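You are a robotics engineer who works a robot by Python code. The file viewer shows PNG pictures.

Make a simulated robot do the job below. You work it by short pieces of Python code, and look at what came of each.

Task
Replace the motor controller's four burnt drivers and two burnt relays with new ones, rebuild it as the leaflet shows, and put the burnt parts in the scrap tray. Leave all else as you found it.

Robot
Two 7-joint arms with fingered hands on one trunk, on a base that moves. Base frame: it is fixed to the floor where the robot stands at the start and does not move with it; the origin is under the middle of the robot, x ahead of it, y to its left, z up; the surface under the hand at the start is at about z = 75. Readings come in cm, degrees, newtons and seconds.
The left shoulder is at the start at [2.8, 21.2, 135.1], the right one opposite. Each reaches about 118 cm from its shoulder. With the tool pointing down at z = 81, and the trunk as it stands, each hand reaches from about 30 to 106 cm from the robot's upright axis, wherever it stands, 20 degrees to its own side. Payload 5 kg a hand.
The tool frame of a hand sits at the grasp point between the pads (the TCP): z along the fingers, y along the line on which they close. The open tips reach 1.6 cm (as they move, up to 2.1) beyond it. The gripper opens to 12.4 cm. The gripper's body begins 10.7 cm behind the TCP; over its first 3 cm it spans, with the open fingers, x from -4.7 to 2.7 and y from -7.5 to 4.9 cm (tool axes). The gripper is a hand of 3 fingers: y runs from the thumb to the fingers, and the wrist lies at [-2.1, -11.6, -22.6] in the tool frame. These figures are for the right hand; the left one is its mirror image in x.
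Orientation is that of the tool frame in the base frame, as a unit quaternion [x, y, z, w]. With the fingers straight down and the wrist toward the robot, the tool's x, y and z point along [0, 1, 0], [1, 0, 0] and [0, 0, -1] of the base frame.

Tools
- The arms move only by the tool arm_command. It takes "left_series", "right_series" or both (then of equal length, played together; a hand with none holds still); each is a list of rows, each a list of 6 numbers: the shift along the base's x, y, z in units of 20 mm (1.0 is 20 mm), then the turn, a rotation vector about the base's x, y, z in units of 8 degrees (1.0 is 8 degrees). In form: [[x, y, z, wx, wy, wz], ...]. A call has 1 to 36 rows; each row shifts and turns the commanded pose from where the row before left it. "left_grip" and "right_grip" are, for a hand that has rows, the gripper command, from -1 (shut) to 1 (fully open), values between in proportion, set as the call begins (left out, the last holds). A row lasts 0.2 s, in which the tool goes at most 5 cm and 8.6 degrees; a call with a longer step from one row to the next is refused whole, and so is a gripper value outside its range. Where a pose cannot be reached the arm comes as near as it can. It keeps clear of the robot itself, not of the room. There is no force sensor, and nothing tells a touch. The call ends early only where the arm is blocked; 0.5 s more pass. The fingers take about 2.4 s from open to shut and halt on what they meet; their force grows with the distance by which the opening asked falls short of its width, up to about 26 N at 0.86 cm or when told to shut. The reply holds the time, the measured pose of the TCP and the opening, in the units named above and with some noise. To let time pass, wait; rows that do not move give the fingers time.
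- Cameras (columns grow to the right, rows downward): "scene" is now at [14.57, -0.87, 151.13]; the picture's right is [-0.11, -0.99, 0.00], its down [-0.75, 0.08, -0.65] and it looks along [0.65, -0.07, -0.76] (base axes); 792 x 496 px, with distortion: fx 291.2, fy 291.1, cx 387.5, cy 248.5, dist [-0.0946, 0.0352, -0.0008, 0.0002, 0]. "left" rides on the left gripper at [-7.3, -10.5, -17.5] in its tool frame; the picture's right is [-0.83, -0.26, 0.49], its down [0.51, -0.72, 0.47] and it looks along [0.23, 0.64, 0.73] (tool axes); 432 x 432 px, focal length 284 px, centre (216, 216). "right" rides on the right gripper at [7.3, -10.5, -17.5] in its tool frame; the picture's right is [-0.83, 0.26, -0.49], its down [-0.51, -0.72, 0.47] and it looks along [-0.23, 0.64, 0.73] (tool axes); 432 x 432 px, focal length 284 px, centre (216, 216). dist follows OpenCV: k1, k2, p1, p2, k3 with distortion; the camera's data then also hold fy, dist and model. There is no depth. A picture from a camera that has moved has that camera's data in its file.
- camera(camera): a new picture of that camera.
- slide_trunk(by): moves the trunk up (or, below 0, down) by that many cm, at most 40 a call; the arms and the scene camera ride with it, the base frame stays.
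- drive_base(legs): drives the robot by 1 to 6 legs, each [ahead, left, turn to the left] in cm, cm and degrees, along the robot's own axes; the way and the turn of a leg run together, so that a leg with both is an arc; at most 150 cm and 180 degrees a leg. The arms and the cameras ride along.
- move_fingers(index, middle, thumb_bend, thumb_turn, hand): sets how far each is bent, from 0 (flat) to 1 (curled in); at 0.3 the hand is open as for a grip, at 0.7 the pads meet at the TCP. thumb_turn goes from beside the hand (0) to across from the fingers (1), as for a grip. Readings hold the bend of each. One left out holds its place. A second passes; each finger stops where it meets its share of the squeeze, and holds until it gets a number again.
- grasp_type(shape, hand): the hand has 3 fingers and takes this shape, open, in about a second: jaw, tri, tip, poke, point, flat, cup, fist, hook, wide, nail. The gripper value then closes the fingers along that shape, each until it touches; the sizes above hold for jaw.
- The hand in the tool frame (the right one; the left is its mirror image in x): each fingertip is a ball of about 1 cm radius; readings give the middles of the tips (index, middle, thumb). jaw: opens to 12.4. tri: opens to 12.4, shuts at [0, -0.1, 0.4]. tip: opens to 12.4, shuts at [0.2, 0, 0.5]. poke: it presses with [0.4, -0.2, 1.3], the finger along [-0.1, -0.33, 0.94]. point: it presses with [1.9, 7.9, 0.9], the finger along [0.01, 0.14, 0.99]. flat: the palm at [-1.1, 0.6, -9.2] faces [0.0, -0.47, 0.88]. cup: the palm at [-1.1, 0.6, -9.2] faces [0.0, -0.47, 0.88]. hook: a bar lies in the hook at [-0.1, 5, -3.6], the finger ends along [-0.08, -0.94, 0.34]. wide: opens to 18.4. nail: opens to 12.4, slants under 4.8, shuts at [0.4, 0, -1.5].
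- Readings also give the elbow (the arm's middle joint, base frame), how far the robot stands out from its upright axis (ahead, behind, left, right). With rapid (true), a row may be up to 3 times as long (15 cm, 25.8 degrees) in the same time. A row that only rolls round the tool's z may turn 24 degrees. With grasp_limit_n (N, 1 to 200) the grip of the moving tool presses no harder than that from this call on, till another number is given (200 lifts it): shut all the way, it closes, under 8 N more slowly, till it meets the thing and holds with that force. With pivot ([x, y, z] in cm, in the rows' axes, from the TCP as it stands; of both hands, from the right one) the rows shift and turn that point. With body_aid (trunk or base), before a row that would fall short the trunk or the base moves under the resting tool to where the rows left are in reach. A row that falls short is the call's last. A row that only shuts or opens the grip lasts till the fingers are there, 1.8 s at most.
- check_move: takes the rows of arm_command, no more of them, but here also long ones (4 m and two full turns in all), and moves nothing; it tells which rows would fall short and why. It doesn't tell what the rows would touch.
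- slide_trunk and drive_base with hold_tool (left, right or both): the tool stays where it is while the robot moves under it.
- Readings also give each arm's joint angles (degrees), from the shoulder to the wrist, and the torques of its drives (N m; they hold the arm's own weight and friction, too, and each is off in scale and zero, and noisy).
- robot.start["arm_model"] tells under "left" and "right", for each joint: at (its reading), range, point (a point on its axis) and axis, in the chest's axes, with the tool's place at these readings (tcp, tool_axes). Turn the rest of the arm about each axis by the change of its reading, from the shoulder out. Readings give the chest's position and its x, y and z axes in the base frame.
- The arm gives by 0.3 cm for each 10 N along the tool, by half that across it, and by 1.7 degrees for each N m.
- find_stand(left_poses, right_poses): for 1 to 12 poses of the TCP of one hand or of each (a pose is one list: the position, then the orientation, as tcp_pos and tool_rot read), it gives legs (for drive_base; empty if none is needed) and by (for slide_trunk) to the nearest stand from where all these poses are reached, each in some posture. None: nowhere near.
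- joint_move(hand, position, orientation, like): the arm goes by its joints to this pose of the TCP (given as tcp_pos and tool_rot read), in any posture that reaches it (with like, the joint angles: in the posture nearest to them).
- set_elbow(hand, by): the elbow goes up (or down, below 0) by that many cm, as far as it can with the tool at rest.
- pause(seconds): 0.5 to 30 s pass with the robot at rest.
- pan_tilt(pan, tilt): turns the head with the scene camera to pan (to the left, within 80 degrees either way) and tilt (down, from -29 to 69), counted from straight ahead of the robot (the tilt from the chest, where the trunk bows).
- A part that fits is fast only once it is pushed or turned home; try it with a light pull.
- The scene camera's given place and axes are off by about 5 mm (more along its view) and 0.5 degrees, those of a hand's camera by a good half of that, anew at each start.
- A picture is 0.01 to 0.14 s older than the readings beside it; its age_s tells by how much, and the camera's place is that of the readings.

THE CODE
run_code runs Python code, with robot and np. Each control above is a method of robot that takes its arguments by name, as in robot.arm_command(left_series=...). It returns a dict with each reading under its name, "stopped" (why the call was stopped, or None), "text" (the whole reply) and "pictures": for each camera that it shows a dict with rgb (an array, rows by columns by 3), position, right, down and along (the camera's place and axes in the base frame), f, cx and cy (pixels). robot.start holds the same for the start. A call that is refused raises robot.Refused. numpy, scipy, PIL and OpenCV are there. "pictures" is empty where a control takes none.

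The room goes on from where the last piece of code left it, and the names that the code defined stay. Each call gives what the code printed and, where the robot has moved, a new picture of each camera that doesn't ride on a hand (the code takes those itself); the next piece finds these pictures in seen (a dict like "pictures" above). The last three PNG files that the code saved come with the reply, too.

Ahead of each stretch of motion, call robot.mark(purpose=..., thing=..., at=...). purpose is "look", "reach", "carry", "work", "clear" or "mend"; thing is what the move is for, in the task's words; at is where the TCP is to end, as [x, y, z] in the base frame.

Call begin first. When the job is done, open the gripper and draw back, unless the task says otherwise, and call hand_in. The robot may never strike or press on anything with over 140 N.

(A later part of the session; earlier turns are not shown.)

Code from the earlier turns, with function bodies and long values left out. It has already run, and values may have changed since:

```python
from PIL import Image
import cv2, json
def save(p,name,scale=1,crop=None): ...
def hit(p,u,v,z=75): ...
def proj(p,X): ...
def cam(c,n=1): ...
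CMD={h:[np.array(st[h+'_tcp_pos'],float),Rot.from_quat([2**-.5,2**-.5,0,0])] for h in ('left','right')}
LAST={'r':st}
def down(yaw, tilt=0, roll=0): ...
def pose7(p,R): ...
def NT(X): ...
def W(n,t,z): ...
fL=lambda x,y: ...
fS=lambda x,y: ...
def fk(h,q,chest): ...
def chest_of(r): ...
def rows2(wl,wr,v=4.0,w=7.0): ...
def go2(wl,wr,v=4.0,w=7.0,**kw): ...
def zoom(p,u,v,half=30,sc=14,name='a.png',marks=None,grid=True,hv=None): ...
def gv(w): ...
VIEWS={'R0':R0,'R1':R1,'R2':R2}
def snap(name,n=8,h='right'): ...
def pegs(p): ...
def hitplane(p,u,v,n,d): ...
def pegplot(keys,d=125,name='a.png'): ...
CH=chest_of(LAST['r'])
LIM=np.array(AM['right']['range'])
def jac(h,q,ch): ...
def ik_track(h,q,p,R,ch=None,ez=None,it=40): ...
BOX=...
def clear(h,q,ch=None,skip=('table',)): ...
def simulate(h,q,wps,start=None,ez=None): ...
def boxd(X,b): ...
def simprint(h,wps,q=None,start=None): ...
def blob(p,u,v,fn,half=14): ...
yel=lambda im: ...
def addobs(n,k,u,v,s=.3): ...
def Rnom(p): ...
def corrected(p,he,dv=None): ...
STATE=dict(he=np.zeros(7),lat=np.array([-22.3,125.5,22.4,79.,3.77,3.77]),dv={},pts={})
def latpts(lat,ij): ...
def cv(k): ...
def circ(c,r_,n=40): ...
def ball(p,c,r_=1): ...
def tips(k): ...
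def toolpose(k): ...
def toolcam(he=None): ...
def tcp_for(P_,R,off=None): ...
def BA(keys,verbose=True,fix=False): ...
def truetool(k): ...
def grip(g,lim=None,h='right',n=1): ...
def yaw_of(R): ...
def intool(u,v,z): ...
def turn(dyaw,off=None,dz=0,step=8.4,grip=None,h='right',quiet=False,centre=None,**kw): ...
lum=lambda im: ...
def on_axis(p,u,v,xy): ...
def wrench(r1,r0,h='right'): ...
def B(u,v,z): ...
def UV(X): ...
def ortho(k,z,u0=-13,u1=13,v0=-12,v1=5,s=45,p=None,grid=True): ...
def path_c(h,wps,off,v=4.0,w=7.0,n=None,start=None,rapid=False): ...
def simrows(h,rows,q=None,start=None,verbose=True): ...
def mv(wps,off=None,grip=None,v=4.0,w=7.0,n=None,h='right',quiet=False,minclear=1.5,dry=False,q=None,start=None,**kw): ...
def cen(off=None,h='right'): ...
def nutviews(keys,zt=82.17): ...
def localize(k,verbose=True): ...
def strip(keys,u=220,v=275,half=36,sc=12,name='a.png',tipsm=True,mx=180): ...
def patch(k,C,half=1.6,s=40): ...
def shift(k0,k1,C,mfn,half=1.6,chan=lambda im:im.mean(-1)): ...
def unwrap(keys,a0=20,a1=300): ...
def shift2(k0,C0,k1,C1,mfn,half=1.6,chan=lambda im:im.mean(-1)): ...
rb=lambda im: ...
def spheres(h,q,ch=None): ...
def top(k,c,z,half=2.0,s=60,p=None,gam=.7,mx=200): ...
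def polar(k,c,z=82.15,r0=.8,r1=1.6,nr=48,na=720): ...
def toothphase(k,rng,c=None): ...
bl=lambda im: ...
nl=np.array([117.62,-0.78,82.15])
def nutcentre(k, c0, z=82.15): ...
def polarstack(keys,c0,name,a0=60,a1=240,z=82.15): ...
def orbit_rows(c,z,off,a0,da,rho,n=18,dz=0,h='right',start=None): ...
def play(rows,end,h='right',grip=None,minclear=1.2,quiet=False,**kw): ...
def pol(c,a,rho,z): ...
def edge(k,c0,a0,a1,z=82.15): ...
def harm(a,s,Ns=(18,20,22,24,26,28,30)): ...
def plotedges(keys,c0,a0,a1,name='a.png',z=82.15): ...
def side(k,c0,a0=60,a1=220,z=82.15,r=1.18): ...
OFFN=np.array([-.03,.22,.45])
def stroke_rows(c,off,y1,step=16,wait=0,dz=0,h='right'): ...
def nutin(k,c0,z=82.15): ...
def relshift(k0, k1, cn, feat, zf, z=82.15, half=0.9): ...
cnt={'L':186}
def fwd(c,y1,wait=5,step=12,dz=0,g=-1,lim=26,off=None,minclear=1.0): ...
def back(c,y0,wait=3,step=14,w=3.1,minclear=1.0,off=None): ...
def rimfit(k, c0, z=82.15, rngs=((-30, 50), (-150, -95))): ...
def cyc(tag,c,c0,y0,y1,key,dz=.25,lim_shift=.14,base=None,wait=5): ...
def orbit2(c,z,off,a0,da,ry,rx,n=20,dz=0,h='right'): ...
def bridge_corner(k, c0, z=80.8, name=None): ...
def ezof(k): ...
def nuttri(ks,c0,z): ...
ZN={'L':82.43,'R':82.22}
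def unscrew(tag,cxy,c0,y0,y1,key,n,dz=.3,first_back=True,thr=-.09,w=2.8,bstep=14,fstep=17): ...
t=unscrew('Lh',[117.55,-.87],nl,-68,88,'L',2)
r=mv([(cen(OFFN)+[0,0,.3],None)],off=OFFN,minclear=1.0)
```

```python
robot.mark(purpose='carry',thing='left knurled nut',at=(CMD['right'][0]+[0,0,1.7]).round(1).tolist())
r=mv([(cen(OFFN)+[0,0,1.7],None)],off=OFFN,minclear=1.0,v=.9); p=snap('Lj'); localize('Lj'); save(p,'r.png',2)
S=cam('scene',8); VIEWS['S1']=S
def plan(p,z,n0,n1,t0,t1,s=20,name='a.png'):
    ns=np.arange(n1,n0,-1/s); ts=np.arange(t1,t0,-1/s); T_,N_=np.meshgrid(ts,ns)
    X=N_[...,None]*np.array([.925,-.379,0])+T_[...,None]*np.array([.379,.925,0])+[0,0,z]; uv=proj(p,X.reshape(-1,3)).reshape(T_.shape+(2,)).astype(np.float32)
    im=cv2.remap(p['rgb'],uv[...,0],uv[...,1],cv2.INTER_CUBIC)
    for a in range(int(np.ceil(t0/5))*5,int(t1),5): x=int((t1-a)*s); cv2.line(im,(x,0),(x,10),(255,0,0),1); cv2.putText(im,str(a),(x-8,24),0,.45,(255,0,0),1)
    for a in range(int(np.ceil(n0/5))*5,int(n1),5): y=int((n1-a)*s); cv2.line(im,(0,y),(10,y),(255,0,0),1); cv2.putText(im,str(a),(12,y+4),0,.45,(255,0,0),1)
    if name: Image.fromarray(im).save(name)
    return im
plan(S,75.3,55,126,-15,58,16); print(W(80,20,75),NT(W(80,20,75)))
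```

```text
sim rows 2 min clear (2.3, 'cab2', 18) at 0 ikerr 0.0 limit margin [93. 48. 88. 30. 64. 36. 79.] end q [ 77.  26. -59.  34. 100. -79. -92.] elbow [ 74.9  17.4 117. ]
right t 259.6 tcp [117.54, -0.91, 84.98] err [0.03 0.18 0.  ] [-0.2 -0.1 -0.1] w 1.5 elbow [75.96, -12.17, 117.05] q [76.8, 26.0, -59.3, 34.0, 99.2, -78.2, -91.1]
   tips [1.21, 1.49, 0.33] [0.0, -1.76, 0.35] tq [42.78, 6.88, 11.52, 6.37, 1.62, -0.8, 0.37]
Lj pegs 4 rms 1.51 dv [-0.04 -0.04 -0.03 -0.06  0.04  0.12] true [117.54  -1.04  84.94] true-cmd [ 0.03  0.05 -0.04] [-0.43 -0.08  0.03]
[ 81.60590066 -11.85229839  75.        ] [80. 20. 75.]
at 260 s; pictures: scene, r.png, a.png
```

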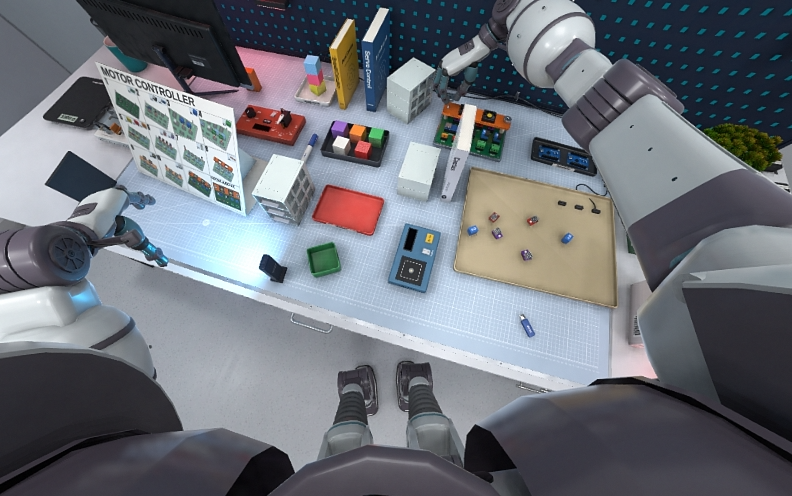

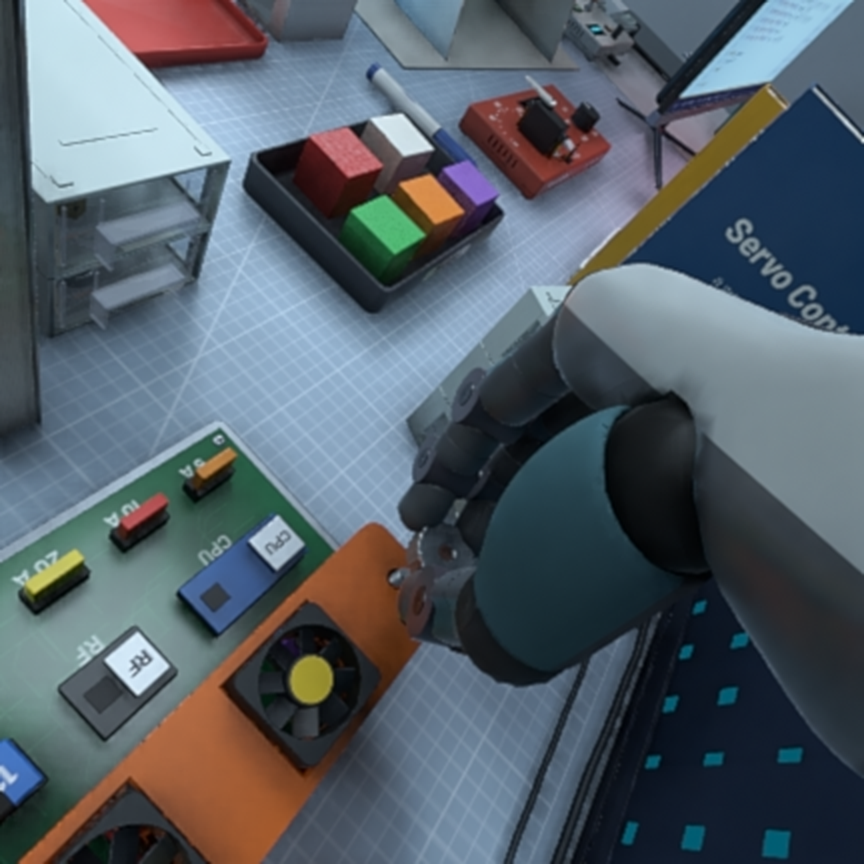

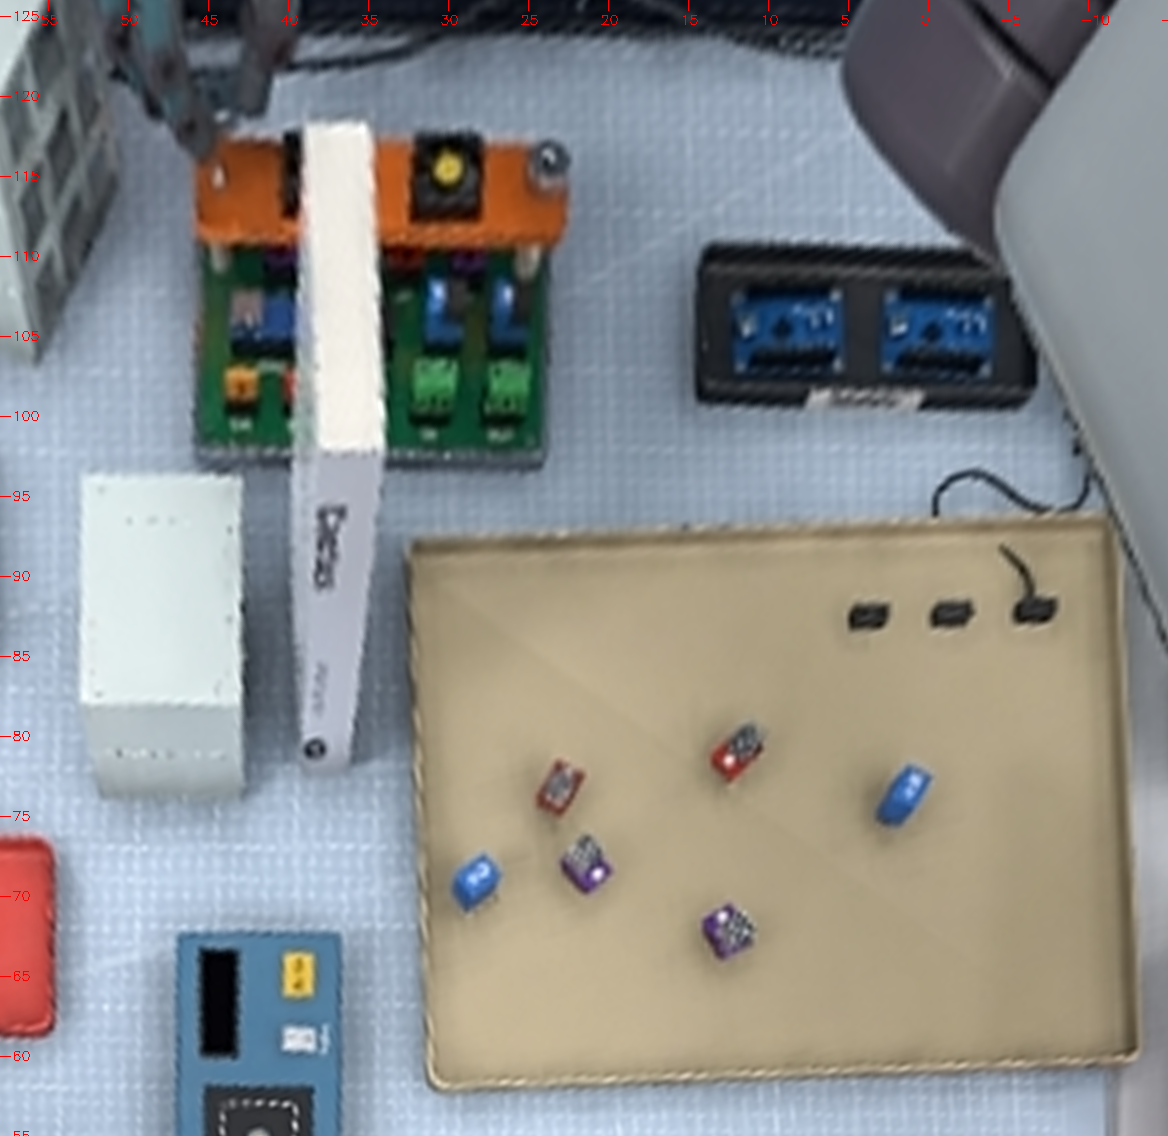

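```python
BOX['btray']=((100,-7,75),(109.8,14.3,78))
NA=W(116.5,18.5,75); NB=W(116.5,1.5,75); print(NA,NB)
OFFB=np.array([-.1,.25,1.62])  # underside of the held nut
wp=[(W(111,36,84.5),down(45)),(W(116,21,81.5),down(-15)),(NA+[0,0,1.5],down(-23))]
q,e=mv(wp,off=OFFB,dry=True,w=8.4)
mv([(NA,None)],off=OFFB,dry=True,q=q,start=e)
for y in (-70,-23,30,70): 
    q2,e2=mv([(NA+[0,0,5],None),(NB+[0,0,5],down(y)),(NB,down(y))],off=OFFB,dry=True,q=q,start=e)
```

```text
[114.80687114 -27.09026279  75.        ] [108.35611643 -42.81882801  75.        ]
sim rows 15 min clear (2.8, 'wall', 21) at 14 ikerr 0.01 limit margin [94. 51. 85. 36. 65. 39. 86.] end q [ 61.  50. -61.  64.  41. -45.  48.] elbow [ 67.4  -3.4 114. ]
sim rows 1 min clear (2.8, 'wall', 21) at 0 ikerr 0.0 limit margin [110.  72.  86.  61. 124.  71. 124.] end q [ 60.  49. -61.  63.  40. -44.  48.] elbow [ 67.4  -2.8 113.4]
sim rows 11 min clear (2.8, 'wall', 21) at 0 ikerr 0.0 limit margin [108.  73.  86.  53. 123.  46.  88.] end q [ 59.  50. -56.  55.  30. -64.  84.] elbow [ 67.   -3.6 113.5]
sim rows 9 min clear (2.2, 'btray', 20) at 8 ikerr 0.0 limit margin [108.  74.  86.  54. 107.  67. 124.] end q [ 57.  58. -60.  56.  57. -34.  30.] elbow [ 64.6  -9.  116. ]
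sim rows 11 min clear (2.8, 'wall', 21) at 0 ikerr 0.05 limit margin [100.  64.  85.   7.  57.  56.  87.] end q [ 70.  41. -48.   9. 107. -59. -85.] elbow [ 72.3   4.4 116.5]
sim rows 17 min clear (2.8, 'wall', 21) at 0 ikerr 6.81 limit margin [91. 61. 85.  2. 58. 30. 55.] end q [  76.   38.  -44.    4.   95.  -83. -117.] elbow [ 74.1   6.9 119.1]
at 260 s; pictures: none, as the robot has not moved
```

```python
robot.mark(purpose='carry',thing='left knurled nut',at=tcp_for(NA,down(-23),OFFB).round(1).tolist())
r=mv(wp,off=OFFB,w=8.4); rF=r; p=snap('N0'); localize('N0'); save(p,'r.png',2)
Image.fromarray(top('N0',NA,75.0,8,50)).save('a.png')
```

```text
sim rows 15 min clear (2.8, 'wall', 21) at 14 ikerr 0.01 limit margin [94. 51. 85. 36. 65. 39. 86.] end q [ 61.  50. -61.  64.  41. -45.  48.] elbow [ 67.4  -3.4 114. ]
right t 263.0 tcp [114.64, -26.75, 78.06] err [ 0.02  0.15 -0.06] [ 0.1  0.2 -0.1] w 1.55 elbow [61.88, -29.06, 114.56] q [62.7, 50.5, -63.9, 64.6, 41.9, -45.3, 49.3]
   tips [1.21, 1.49, 0.33] [0.0, -1.76, 0.35] tq [31.44, 20.56, 15.99, 4.81, -0.29, 0.38, 0.37]
N0 pegs 13 rms 0.14 dv [ 0.08  0.06 -0.04  0.12 -0.    0.03] true [114.66 -26.8   78.07] true-cmd [ 0.05  0.1  -0.05] [ 0.21  0.33 -0.14]
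at 263 s; pictures: scene, r.png, a.png
```

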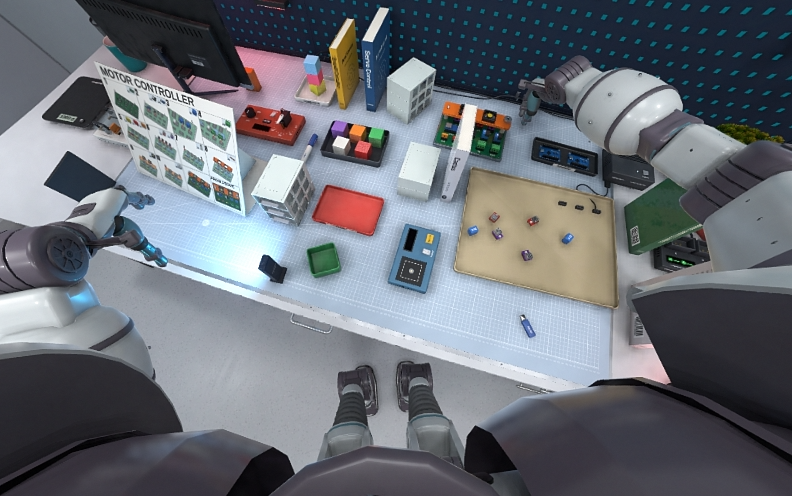

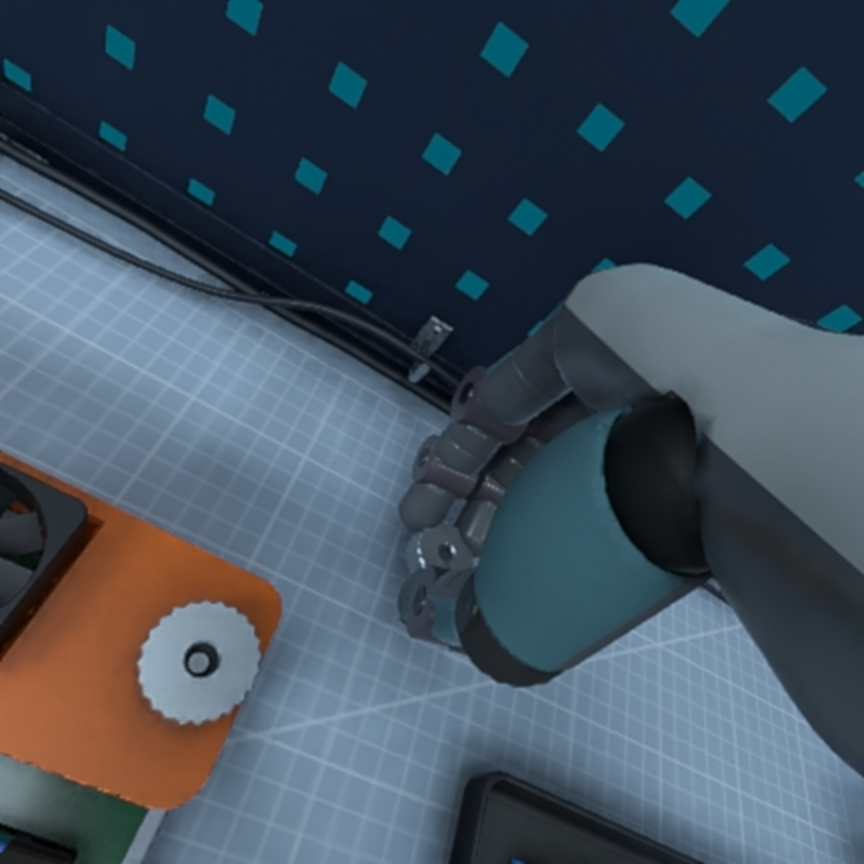

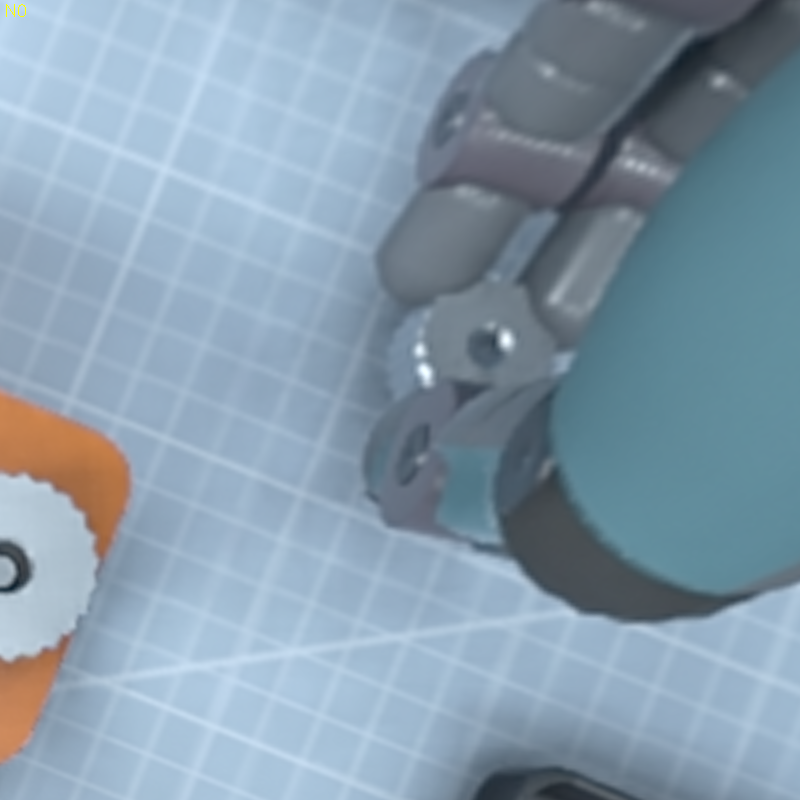

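```python
def sweep(k0,k1,c,zs,half=2.5,hp=8):
    out=[]
    for z in zs:
        a=top(k0,c,z,half,40,gam=1,mx=255)[20:].astype(np.float32).mean(2); b=top(k1,c,z,half,40,gam=1,mx=255)[20:].astype(np.float32).mean(2)
        a-=cv2.GaussianBlur(a,(0,0),hp); b-=cv2.GaussianBlur(b,(0,0),hp); out.append((a*b).sum()/np.sqrt((a*a).sum()*(b*b).sum()))
    return np.array(out)
zs=np.arange(74.3,75.8,.05)
for k in ['R55','R38','R51','R18','L13','R56']:
    if k not in STATE['dv']: localize(k,False)
    s=sweep('N0',k,[118.8,-21.5],zs,2.2); print(k,zs[s.argmax()].round(2),s.max().round(2),(cv(k)['position']-cv('N0')['position']).round(1))
# grid pitch at z=75
im=top('N0',[118.5,-21.8],75,3.5,60,gam=1,mx=255)[20:].astype(np.float32).mean(2); im-=cv2.GaussianBlur(im,(0,0),12); wy=np.hanning(im.shape[0]);wx=np.hanning(im.shape[1]); F=np.abs(np.fft.fftshift(np.fft.fft2(im*wy[:,None]*wx,(8192,8192))))
fy,fx=np.mgrid[-4096:4096,-4096:4096][:,3900:4292,3900:4292]; Fc=F[3900:4292,3900:4292]; rr=np.hypot(fx,fy)
for m in ((fx>abs(fy)),(fy>abs(fx))):
    i=np.argmax(Fc*(m&(rr>115)&(rr<160))); print('pitch',8192/rr.ravel()[i]/60,np.degrees(np.arctan2(fy.ravel()[i],fx.ravel()[i])))
print(cv('N0')['position'])
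```

```text
R55 75.0 0.95 [ 5.6 10.3  4.3]
R38 75.0 0.95 [ 5.8 10.3  4.3]
R51 75.25 0.13 [-8.5  5.2  5. ]
R18 75.0 0.96 [9.  8.9 6.4]
L13 74.8 0.01 [ 6.7 23.3  4.3]
R56 75.05 0.26 [ 1.5 25.3  6.5]
pitch 1.0044376050164172 22.03622694014545
pitch 0.9935545061115939 111.33685929180565
[108.15220872 -15.93782272  95.63265241]
at 263 s; pictures: none, as the robot has not moved
```

```python
r=mv([(NA+[0,0,-.12],None)],off=OFFB,v=.8); snap('N1'); localize('N1'); print(wrench(r,rF)[0])
Image.fromarray(top('N1',NA,76.35,3.5,100)).save('a.png')
```

```text
sim rows 3 min clear (2.9, 'wall', 21) at 0 ikerr 0.01 limit margin [108.  72.  83.  60. 122.  71. 123.] end q [ 62.  49. -64.  62.  41. -43.  49.] elbow [ 67.8  -2.8 114. ]
right t 263.9 tcp [114.8, -26.79, 76.5] err [0.18 0.11 0.  ] [ 0.   0.4 -0. ] w 1.55 elbow [61.84, -28.55, 114.12] q [62.1, 49.3, -63.8, 62.6, 41.5, -43.9, 49.0]
   tips [1.21, 1.49, 0.33] [0.0, -1.76, 0.35] tq [30.75, 19.92, 15.41, 3.22, -0.24, 0.27, 0.31]
N1 pegs 10 rms 0.1 dv [-0.07 -0.04 -0.05  0.01  0.05 -0.05] true [114.69 -26.75  76.58] true-cmd [0.08 0.15 0.08] [ 0.05  0.46 -0.06]
[ 6.84 -2.46 -4.45  0.48  1.21  0.16]
at 264 s; pictures: scene, a.png
```

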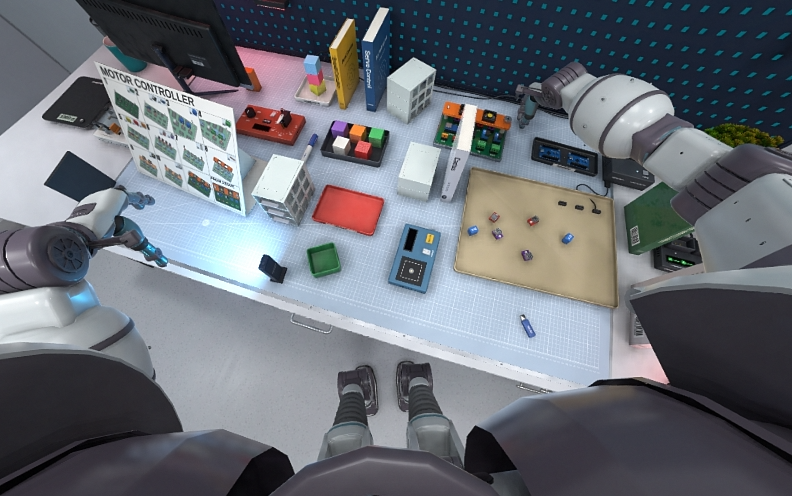

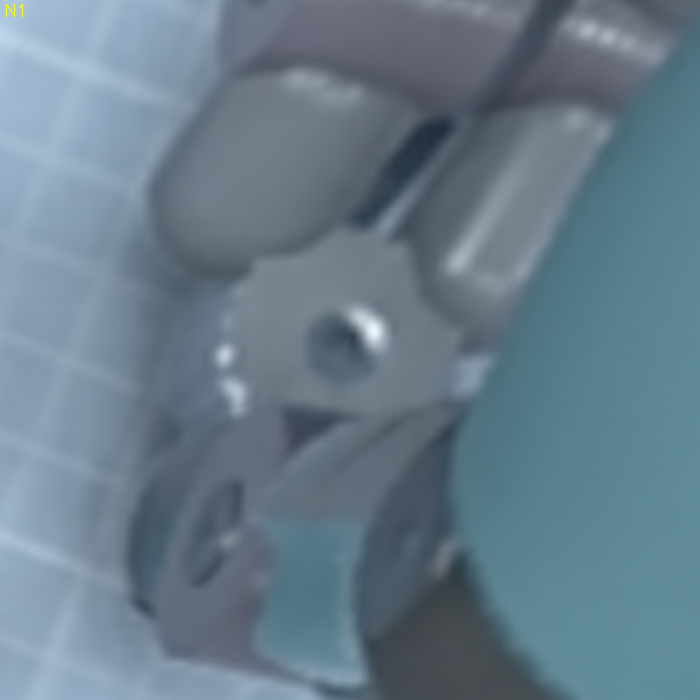

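```python
robot.mark(purpose='clear',thing='left knurled nut',at=CMD['right'][0].round(1).tolist())
r=grip(gv(2.9)); snap('N2'); cA=nutin('N2',NA,76.35); nutin('N1',NA,76.35)
print('right nut',nuttri(['N0','L13'],[110.3,-18.05],82.2),nutcentre('N0',[110.3,-18.05],82.2))
Image.fromarray(np.hstack([top(k,NA,76.35,3.5,100) for k in ['N1','N2']])).save('a.png')
# dry run of the right nut's range
for ys in (range(-20,101,10),range(-20,-111,-10)):
    q=np.array(r['right_joint angles'],float)
    for y in ys:
        R=down(y); p=tcp_for([110.3,-18.05,82.0],R,OFFN); q,e=ik_track('right',q,p,R)
        print(y,round(e,2),clear('right',q),q.round(),'margin',np.minimum(q-LIM[:,0],LIM[:,1]-q).min().round(),'elbow z',fk('right',q,CH)[2][3][2].round(1))
```

```text
grip 265.4 3.43 [[1.14, 2.68, 0.49], [-1.21, 2.58, 0.37], [0.05, -2.6, 0.29]] [114.78, -26.79, 76.53] None
N2 nut [114.83 -26.95] in tool [-0.13  0.19  0.27] true-cmd [0.1  0.14 0.12]
N1 nut [114.92 -27.13] in tool [-0.26  0.36  0.23] true-cmd [0.08 0.15 0.08]
right nut [110.30048236 -18.07429609  82.20841916] [110.3   -18.075]
-20 0.0 (4.1, 'book', 14) [ 60.  55. -64.  84.  36. -54.  59.] margin 60.0 elbow z 115.8
-10 0.0 (4.9, 'book', 14) [ 61.  57. -65.  83.  42. -48.  47.] margin 61.0 elbow z 116.7
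0 0.0 (6.5, 'book', 14) [ 63.  58. -67.  81.  51. -42.  33.] margin 63.0 elbow z 117.6
10 0.0 (8.5, 'book', 14) [ 64.  58. -69.  79.  63. -38.  15.] margin 65.0 elbow z 118.3
20 0.0 (10.3, 'btray', 20) [ 65.  58. -69.  75.  77. -37.  -6.] margin 69.0 elbow z 118.6
30 0.0 (10.0, 'btray', 20) [ 65.  56. -68.  71.  90. -39. -26.] margin 69.0 elbow z 118.1
40 0.0 (9.7, 'btray', 20) [ 65.  54. -65.  67.  98. -45. -43.] margin 65.0 elbow z 117.4
50 0.0 (9.6, 'btray', 20) [ 66.  52. -63.  62. 104. -52. -58.] margin 60.0 elbow z 116.8
60 0.0 (9.4, 'btray', 20) [ 67.  49. -62.  56. 107. -59. -71.] margin 54.0 elbow z 116.5
70 0.0 (8.4, 'wall', 2) [ 69.  46. -62.  50. 109. -67. -82.] margin 48.0 elbow z 116.4
80 0.0 (6.5, 'wall', 2) [ 71.  43. -62.  43. 109. -75. -93.] margin 40.0 elbow z 116.7
90 0.0 (4.8, 'wall', 2) [  74.   38.  -64.   34.  108.  -83. -104.] margin 32.0 elbow z 117.2
100 0.0 (3.3, 'wall', 2) [  78.   33.  -66.   23.  106.  -90. -117.] margin 21.0 elbow z 118.2
-20 0.0 (4.1, 'book', 14) [ 60.  55. -64.  84.  36. -54.  59.] margin 60.0 elbow z 115.8
-30 0.01 (4.3, 'book', 14) [ 60.  53. -62.  84.  31. -62.  69.] margin 53.0 elbow z 115.0
-40 0.0 (5.5, 'book', 14) [ 60.  51. -61.  84.  28. -69.  78.] margin 46.0 elbow z 114.1
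-50 0.0 (4.5, 'book', 0) [ 60.  49. -61.  82.  27. -76.  86.] margin 39.0 elbow z 113.2
-60 0.0 (3.6, 'book', 0) [ 61.  46. -60.  80.  25. -83.  93.] margin 32.0 elbow z 112.4
-70 0.0 (3.4, 'book', 0) [ 61.  43. -59.  77.  25. -89. 100.] margin 26.0 elbow z 111.8
-80 0.0 (4.1, 'book', 0) [ 62.  41. -57.  74.  25. -95. 106.] margin 20.0 elbow z 111.2
-90 0.0 (5.4, 'book', 0) [  63.   38.  -56.   70.   25. -100.  112.] margin 15.0 elbow z 110.8
-100 0.0 (5.8, 'book', 4) [  64.   35.  -54.   65.   25. -104.  118.] margin 11.0 elbow z 110.5
-110 0.0 (5.3, 'book', 5) [  65.   32.  -52.   59.   25. -108.  124.] margin 7.0 elbow z 110.5
at 265 s; pictures: scene, a.png
```

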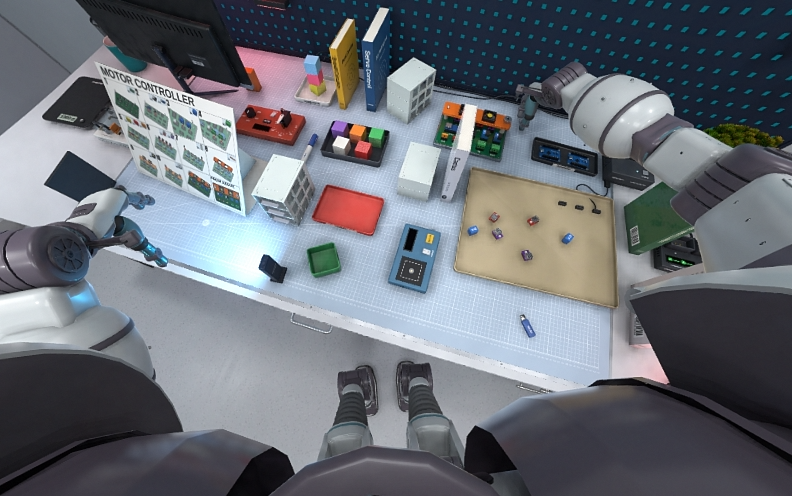

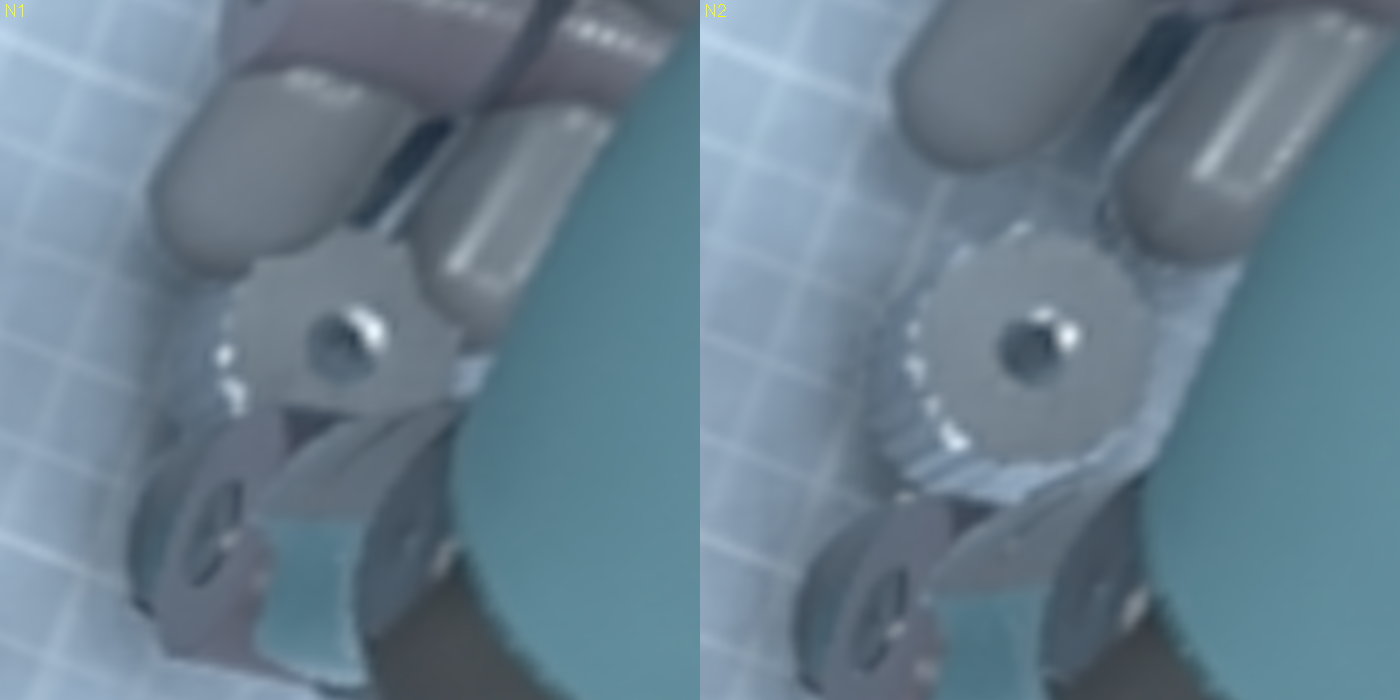

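```python
nr=np.array([110.30,-18.07,82.21]); cRn=np.array([110.24,-18.14,82.03]); ZN['R']=82.21; cnt['R']=260
robot.mark(purpose='reach',thing='right knurled nut',at=tcp_for(cRn,down(-88),OFFN).round(1).tolist())
c0=cen(OFFN)
wp=[(c0+[0,0,3],down(-28)),(np.r_[.6*c0[:2]+.4*cRn[:2],84.0],down(-55)),(np.r_[cRn[:2],84.2],down(-88))]
r=mv(wp,off=OFFN,w=8.4,grip=gv(3.0)); snap('N3'); nutin('N3',nr,82.21); print('left nut on bench',nuttri(['N2','N3'],NA,76.2))
save(VIEWS['N3'],'r.png',2)
```

```text
sim rows 10 min clear (2.9, 'wall', 21) at 0 ikerr 0.0 limit margin [106.  63.  84.  63. 124.  15.  61.] end q [  64.   40.  -57.   73.   26. -100.  111.] elbow [ 70.1   4.6 112.1]
right t 267.9 tcp [110.32, -17.84, 84.64] err [ 0.06  0.08 -0.01] [ 0.1  0.1 -0.1] w 2.93 elbow [66.63, -22.41, 111.94] q [63.9, 39.4, -56.7, 72.4, 26.3, -100.6, 111.0]
   tips [1.25, 2.42, 0.55] [-0.02, -2.63, 0.41] tq [35.61, 13.09, 15.46, 6.48, -1.04, -0.86, 0.3]
N3 nut [110.38 -18.05] in tool [0.05 0.28 2.44] true-cmd [0.06 0.14 0.  ]
left nut on bench [114.51919341 -26.42164857  77.08810898]
at 268 s; pictures: scene, r.png
```

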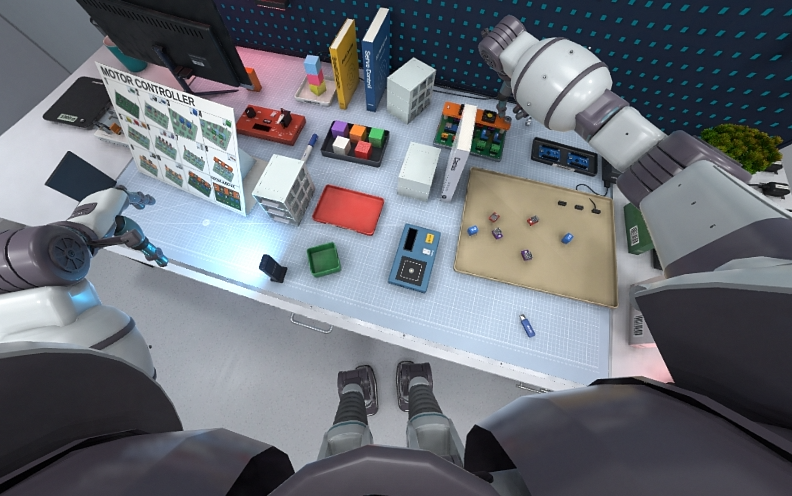

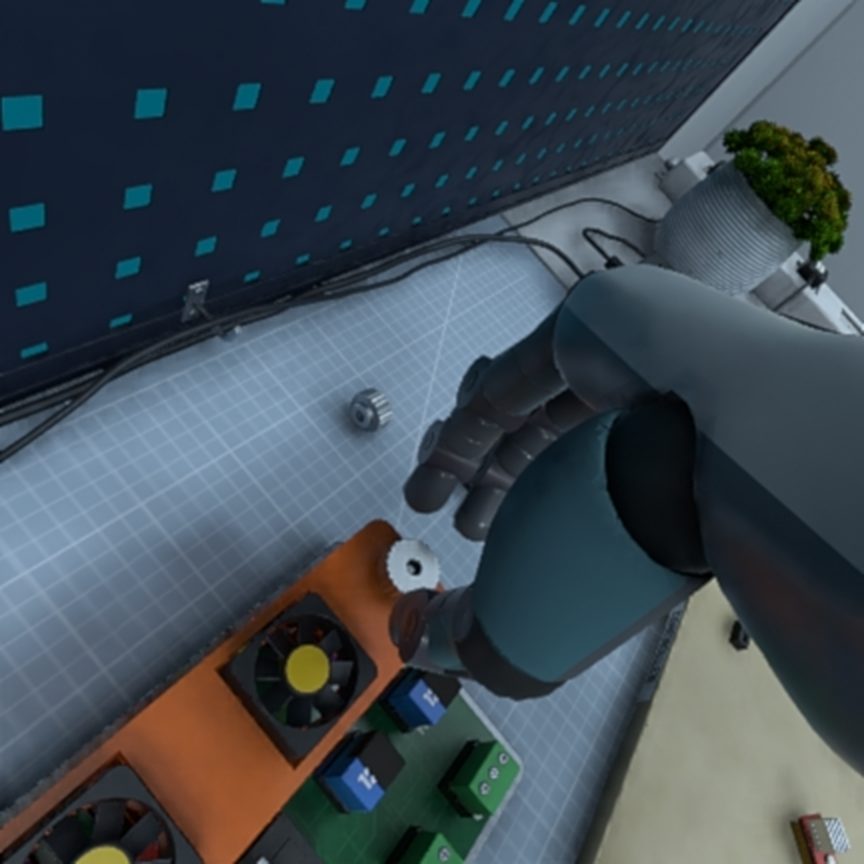

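```python
p=cv('N3'); zoom(p,185,205,30,14,'a.png')
S=cam('scene',8); VIEWS['S2']=S; uv=proj(S,NA); zoom(S,uv[0],uv[1],30,14,'b.png')
p2=snap('N3b',8); zoom(p2,185,205,30,14,'c.png')
print(hit(p,185,205,76.2),NT(hit(p,185,205,76.2)))
```

```text
zoom origin 155 175 scale 14
zoom origin 493 91 scale 14
zoom origin 155 175 scale 14
[114.12181472 -28.68960798  76.2       ] [116.5  16.8  76.2]
at 268 s; pictures: a.png, b.png, c.png
```

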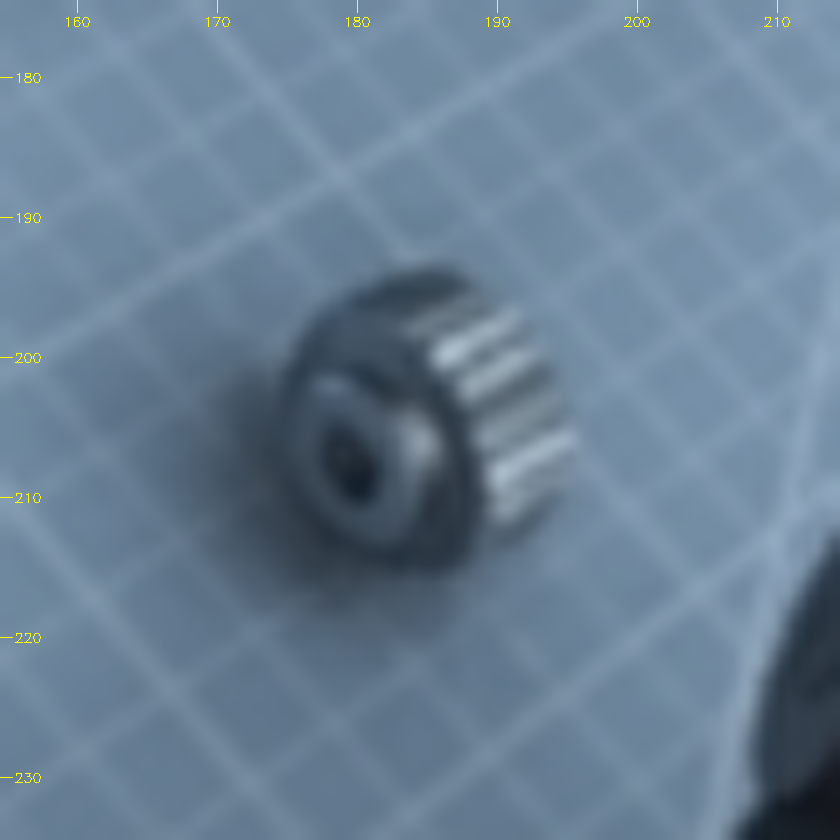

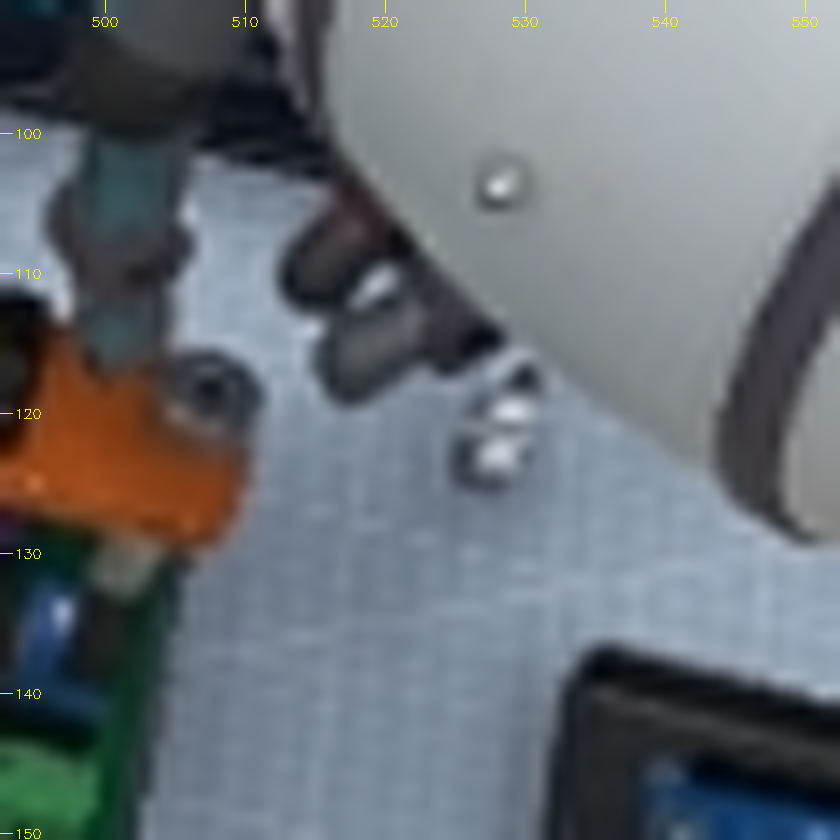

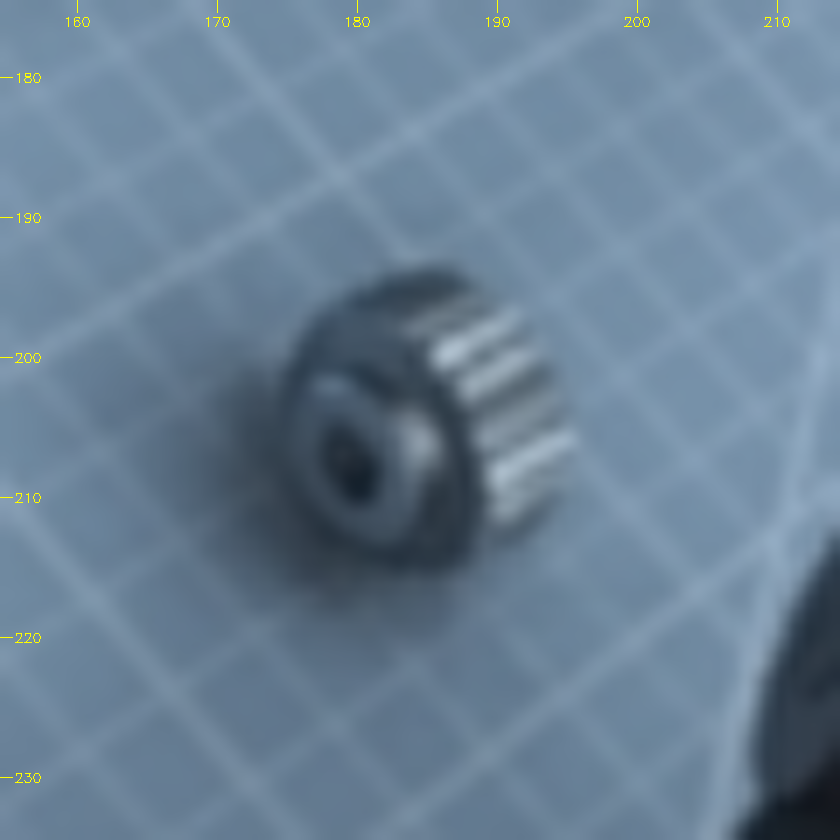

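```python
cRn=np.array([110.27,-18.17,82.03])
r=mv([(cRn,None)],off=OFFN,v=1.2)
robot.mark(purpose='work',thing='right knurled nut',at=CMD['right'][0].round(1).tolist())
t=unscrew('Ra',cRn[:2],nr,-88,92,'R',1,dz=.1,first_back=False,thr=1)
Image.fromarray(np.hstack([top(k,nr,ZN['R'],3.5,100) for k in [t+'b',t+'f']])).save('a.png')
```

```text
sim rows 2 min clear (5.1, 'book', 0) at 1 ikerr 0.01 limit margin [106.  62.  90.  69. 138.  15.  61.] end q [ 63.  39. -57.  71.  26. -99. 111.] elbow [ 69.8   5.2 111.2]
right t 268.7 tcp [110.49, -17.79, 82.51] err [0.2  0.16 0.03] [0.2 0.2 0.1] w 2.93 elbow [66.81, -21.64, 111.49] q [63.6, 38.6, -57.8, 70.2, 26.3, -98.5, 111.4]
   tips [1.25, 2.42, 0.55] [-0.04, -2.42, 0.38] tq [35.24, 14.04, 14.83, 7.26, -1.12, -0.75, 0.45]
Ra0b nut [110.41 -18.05] in tool [-0.04  0.25  0.36] true-cmd [0.16 0.15 0.09]
fwd t 273.4 err [ 0.03  0.14 -0.08] w 1.3 [[1.42, 1.5, 0.42], [-1.33, 1.56, 0.63], [-0.02, -1.75, 0.29]] elbow 116.88
Ra0f nut [110.3  -18.11] in tool [-0.02  0.22  0.29] true-cmd [ 0.04  0.06 -0.06]
   total 435 nut [110.36 -18.08  82.13] model z 82.25 ez -0.06 clear (5.2, 'book', 0) tq [41.79, 13.45, 12.48, 4.89]
at 273 s; pictures: scene, a.png
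```

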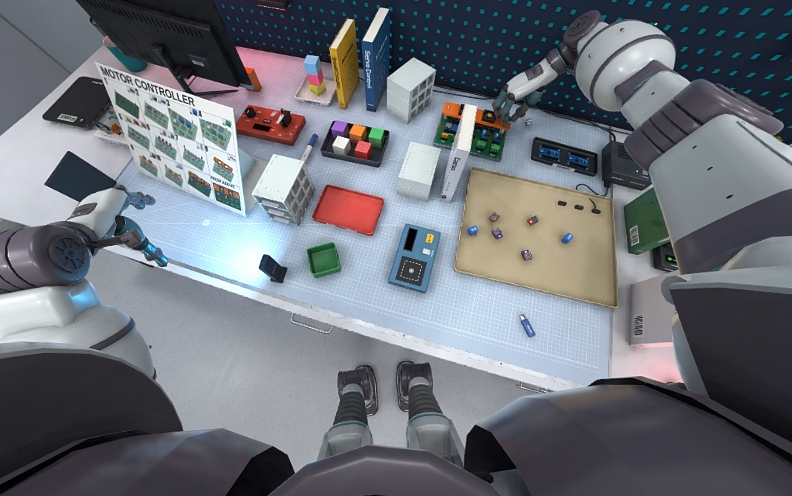

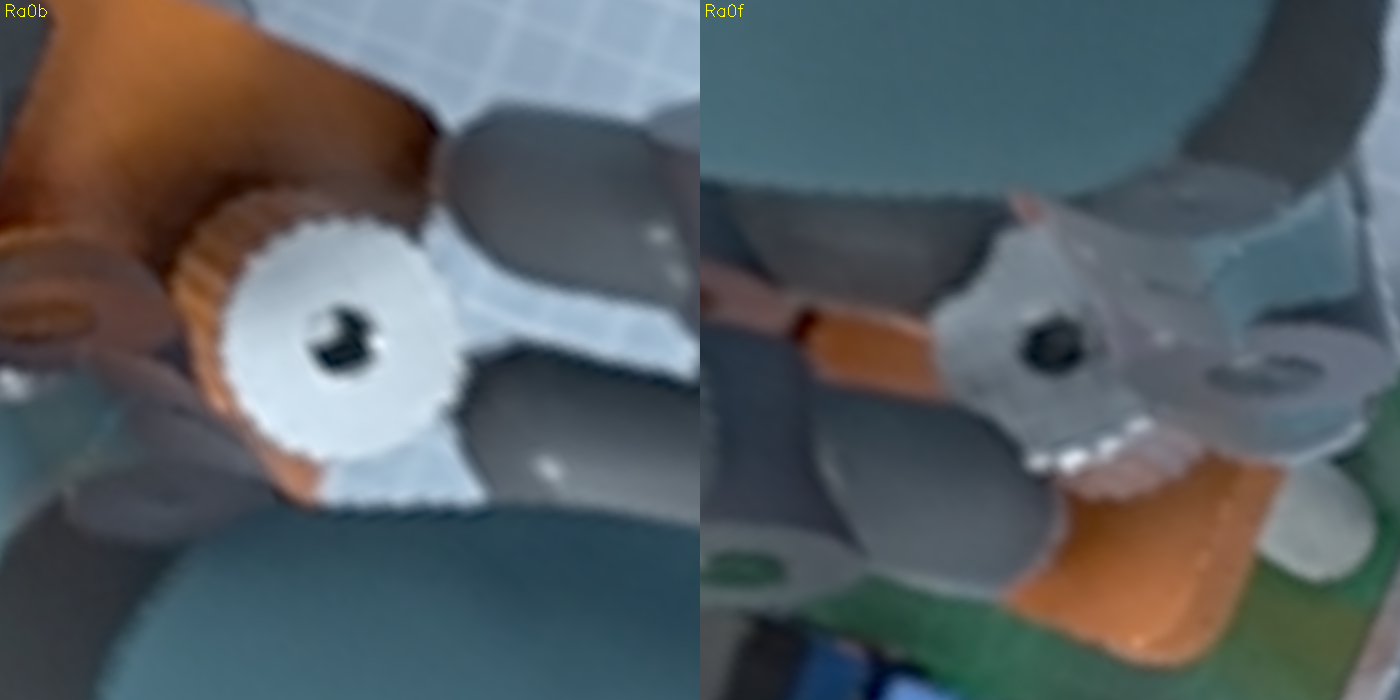

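```python
t=unscrew('Rb',[110.25,-18.17],nr,-88,92,'R',3,dz=.1,thr=1)
t=unscrew('Rc',[110.25,-18.17],nr,-88,92,'R',1,dz=.35,thr=-.1)
Image.fromarray(np.hstack([top(k,nr,ZN['R'],3.5,100) for k in [t+'b',t+'f']])).save('a.png')
```

```text
back t 278.2 err [0.11 0.27 0.04] w 2.83 elbow 109.08
Rb0b nut [110.4  -18.02] in tool [0.01 0.34 0.26] true-cmd [0.11 0.27 0.02]
fwd t 282.8 err [-0.02  0.22 -0.08] w 1.37 [[1.34, 1.51, 0.54], [-1.31, 1.76, 0.49], [-0.04, -1.7, 0.29]] elbow 116.46
Rb0f nut [110.3  -18.06] in tool [-0.05  0.3   0.34] true-cmd [ 0.03  0.03 -0.01]
   total 610 nut [110.35 -18.04  82.19] model z 82.29 ez -0.01 clear (5.1, 'book', 0) tq [40.11, 12.69, 11.77, 5.88]
back t 287.6 err [ 0.01  0.07 -0.02] w 2.92 elbow 107.44
Rb1b nut [110.4  -18.02] in tool [0.02 0.23 0.26] true-cmd [0.1  0.16 0.01]
fwd t 291.9 err [-0.03  0.15 -0.08] w 1.64 [[1.32, 1.53, 0.43], [-1.35, 1.7, 0.41], [0.09, -1.71, 0.26]] elbow 116.02
Rb1f nut [110.36 -18.06] in tool [-0.05  0.27  0.27] true-cmd [ 0.09  0.06 -0.08]
   total 785 nut [110.38 -18.04  82.26] model z 82.33 ez -0.08 clear (5.3, 'book', 0) tq [39.74, 12.14, 11.67, 6.98]
back t 296.6 err [ 0.06  0.14 -0.05] w 2.76 elbow 105.73
Rb2b nut [110.41 -18.01] in tool [0.1  0.17 0.24] true-cmd [ 0.03  0.11 -0.  ]
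fwd t 300.8 err [ 0.02  0.09 -0.08] w 1.38 [[1.25, 1.62, 0.41], [-1.25, 1.65, 0.46], [0.08, -1.66, 0.29]] elbow 115.76
Rb2f nut [110.36 -18.06] in tool [-0.    0.32  0.31] true-cmd [ 0.14  0.01 -0.05]
   total 960 nut [110.39 -18.03  82.29] model z 82.38 ez -0.05 clear (5.1, 'book', 3) tq [39.86, 11.42, 11.24, 8.91]
back t 305.5 err [ 0.05  0.23 -0.13] w 2.97 elbow 104.94
Rc0b nut [110.4  -18.01] in tool [0.05 0.35 0.23] true-cmd [ 0.07  0.29 -0.02]
fwd t 310.2 err [ 0.18  0.08 -0.24] w 1.57 [[1.31, 1.76, 0.37], [-1.26, 1.52, 0.32], [-0.01, -1.77, 0.32]] elbow 115.54
Rc0f nut [110.31 -18.05] in tool [0.06 0.3  0.38] true-cmd [ 0.15  0.04 -0.22]
   total 1135 nut [110.36 -18.03  82.32] model z 82.42 ez -0.22 clear (5.0, 'book', 3) tq [40.65, 11.9, 10.94, 8.87]
at 310 s; pictures: scene, a.png
```

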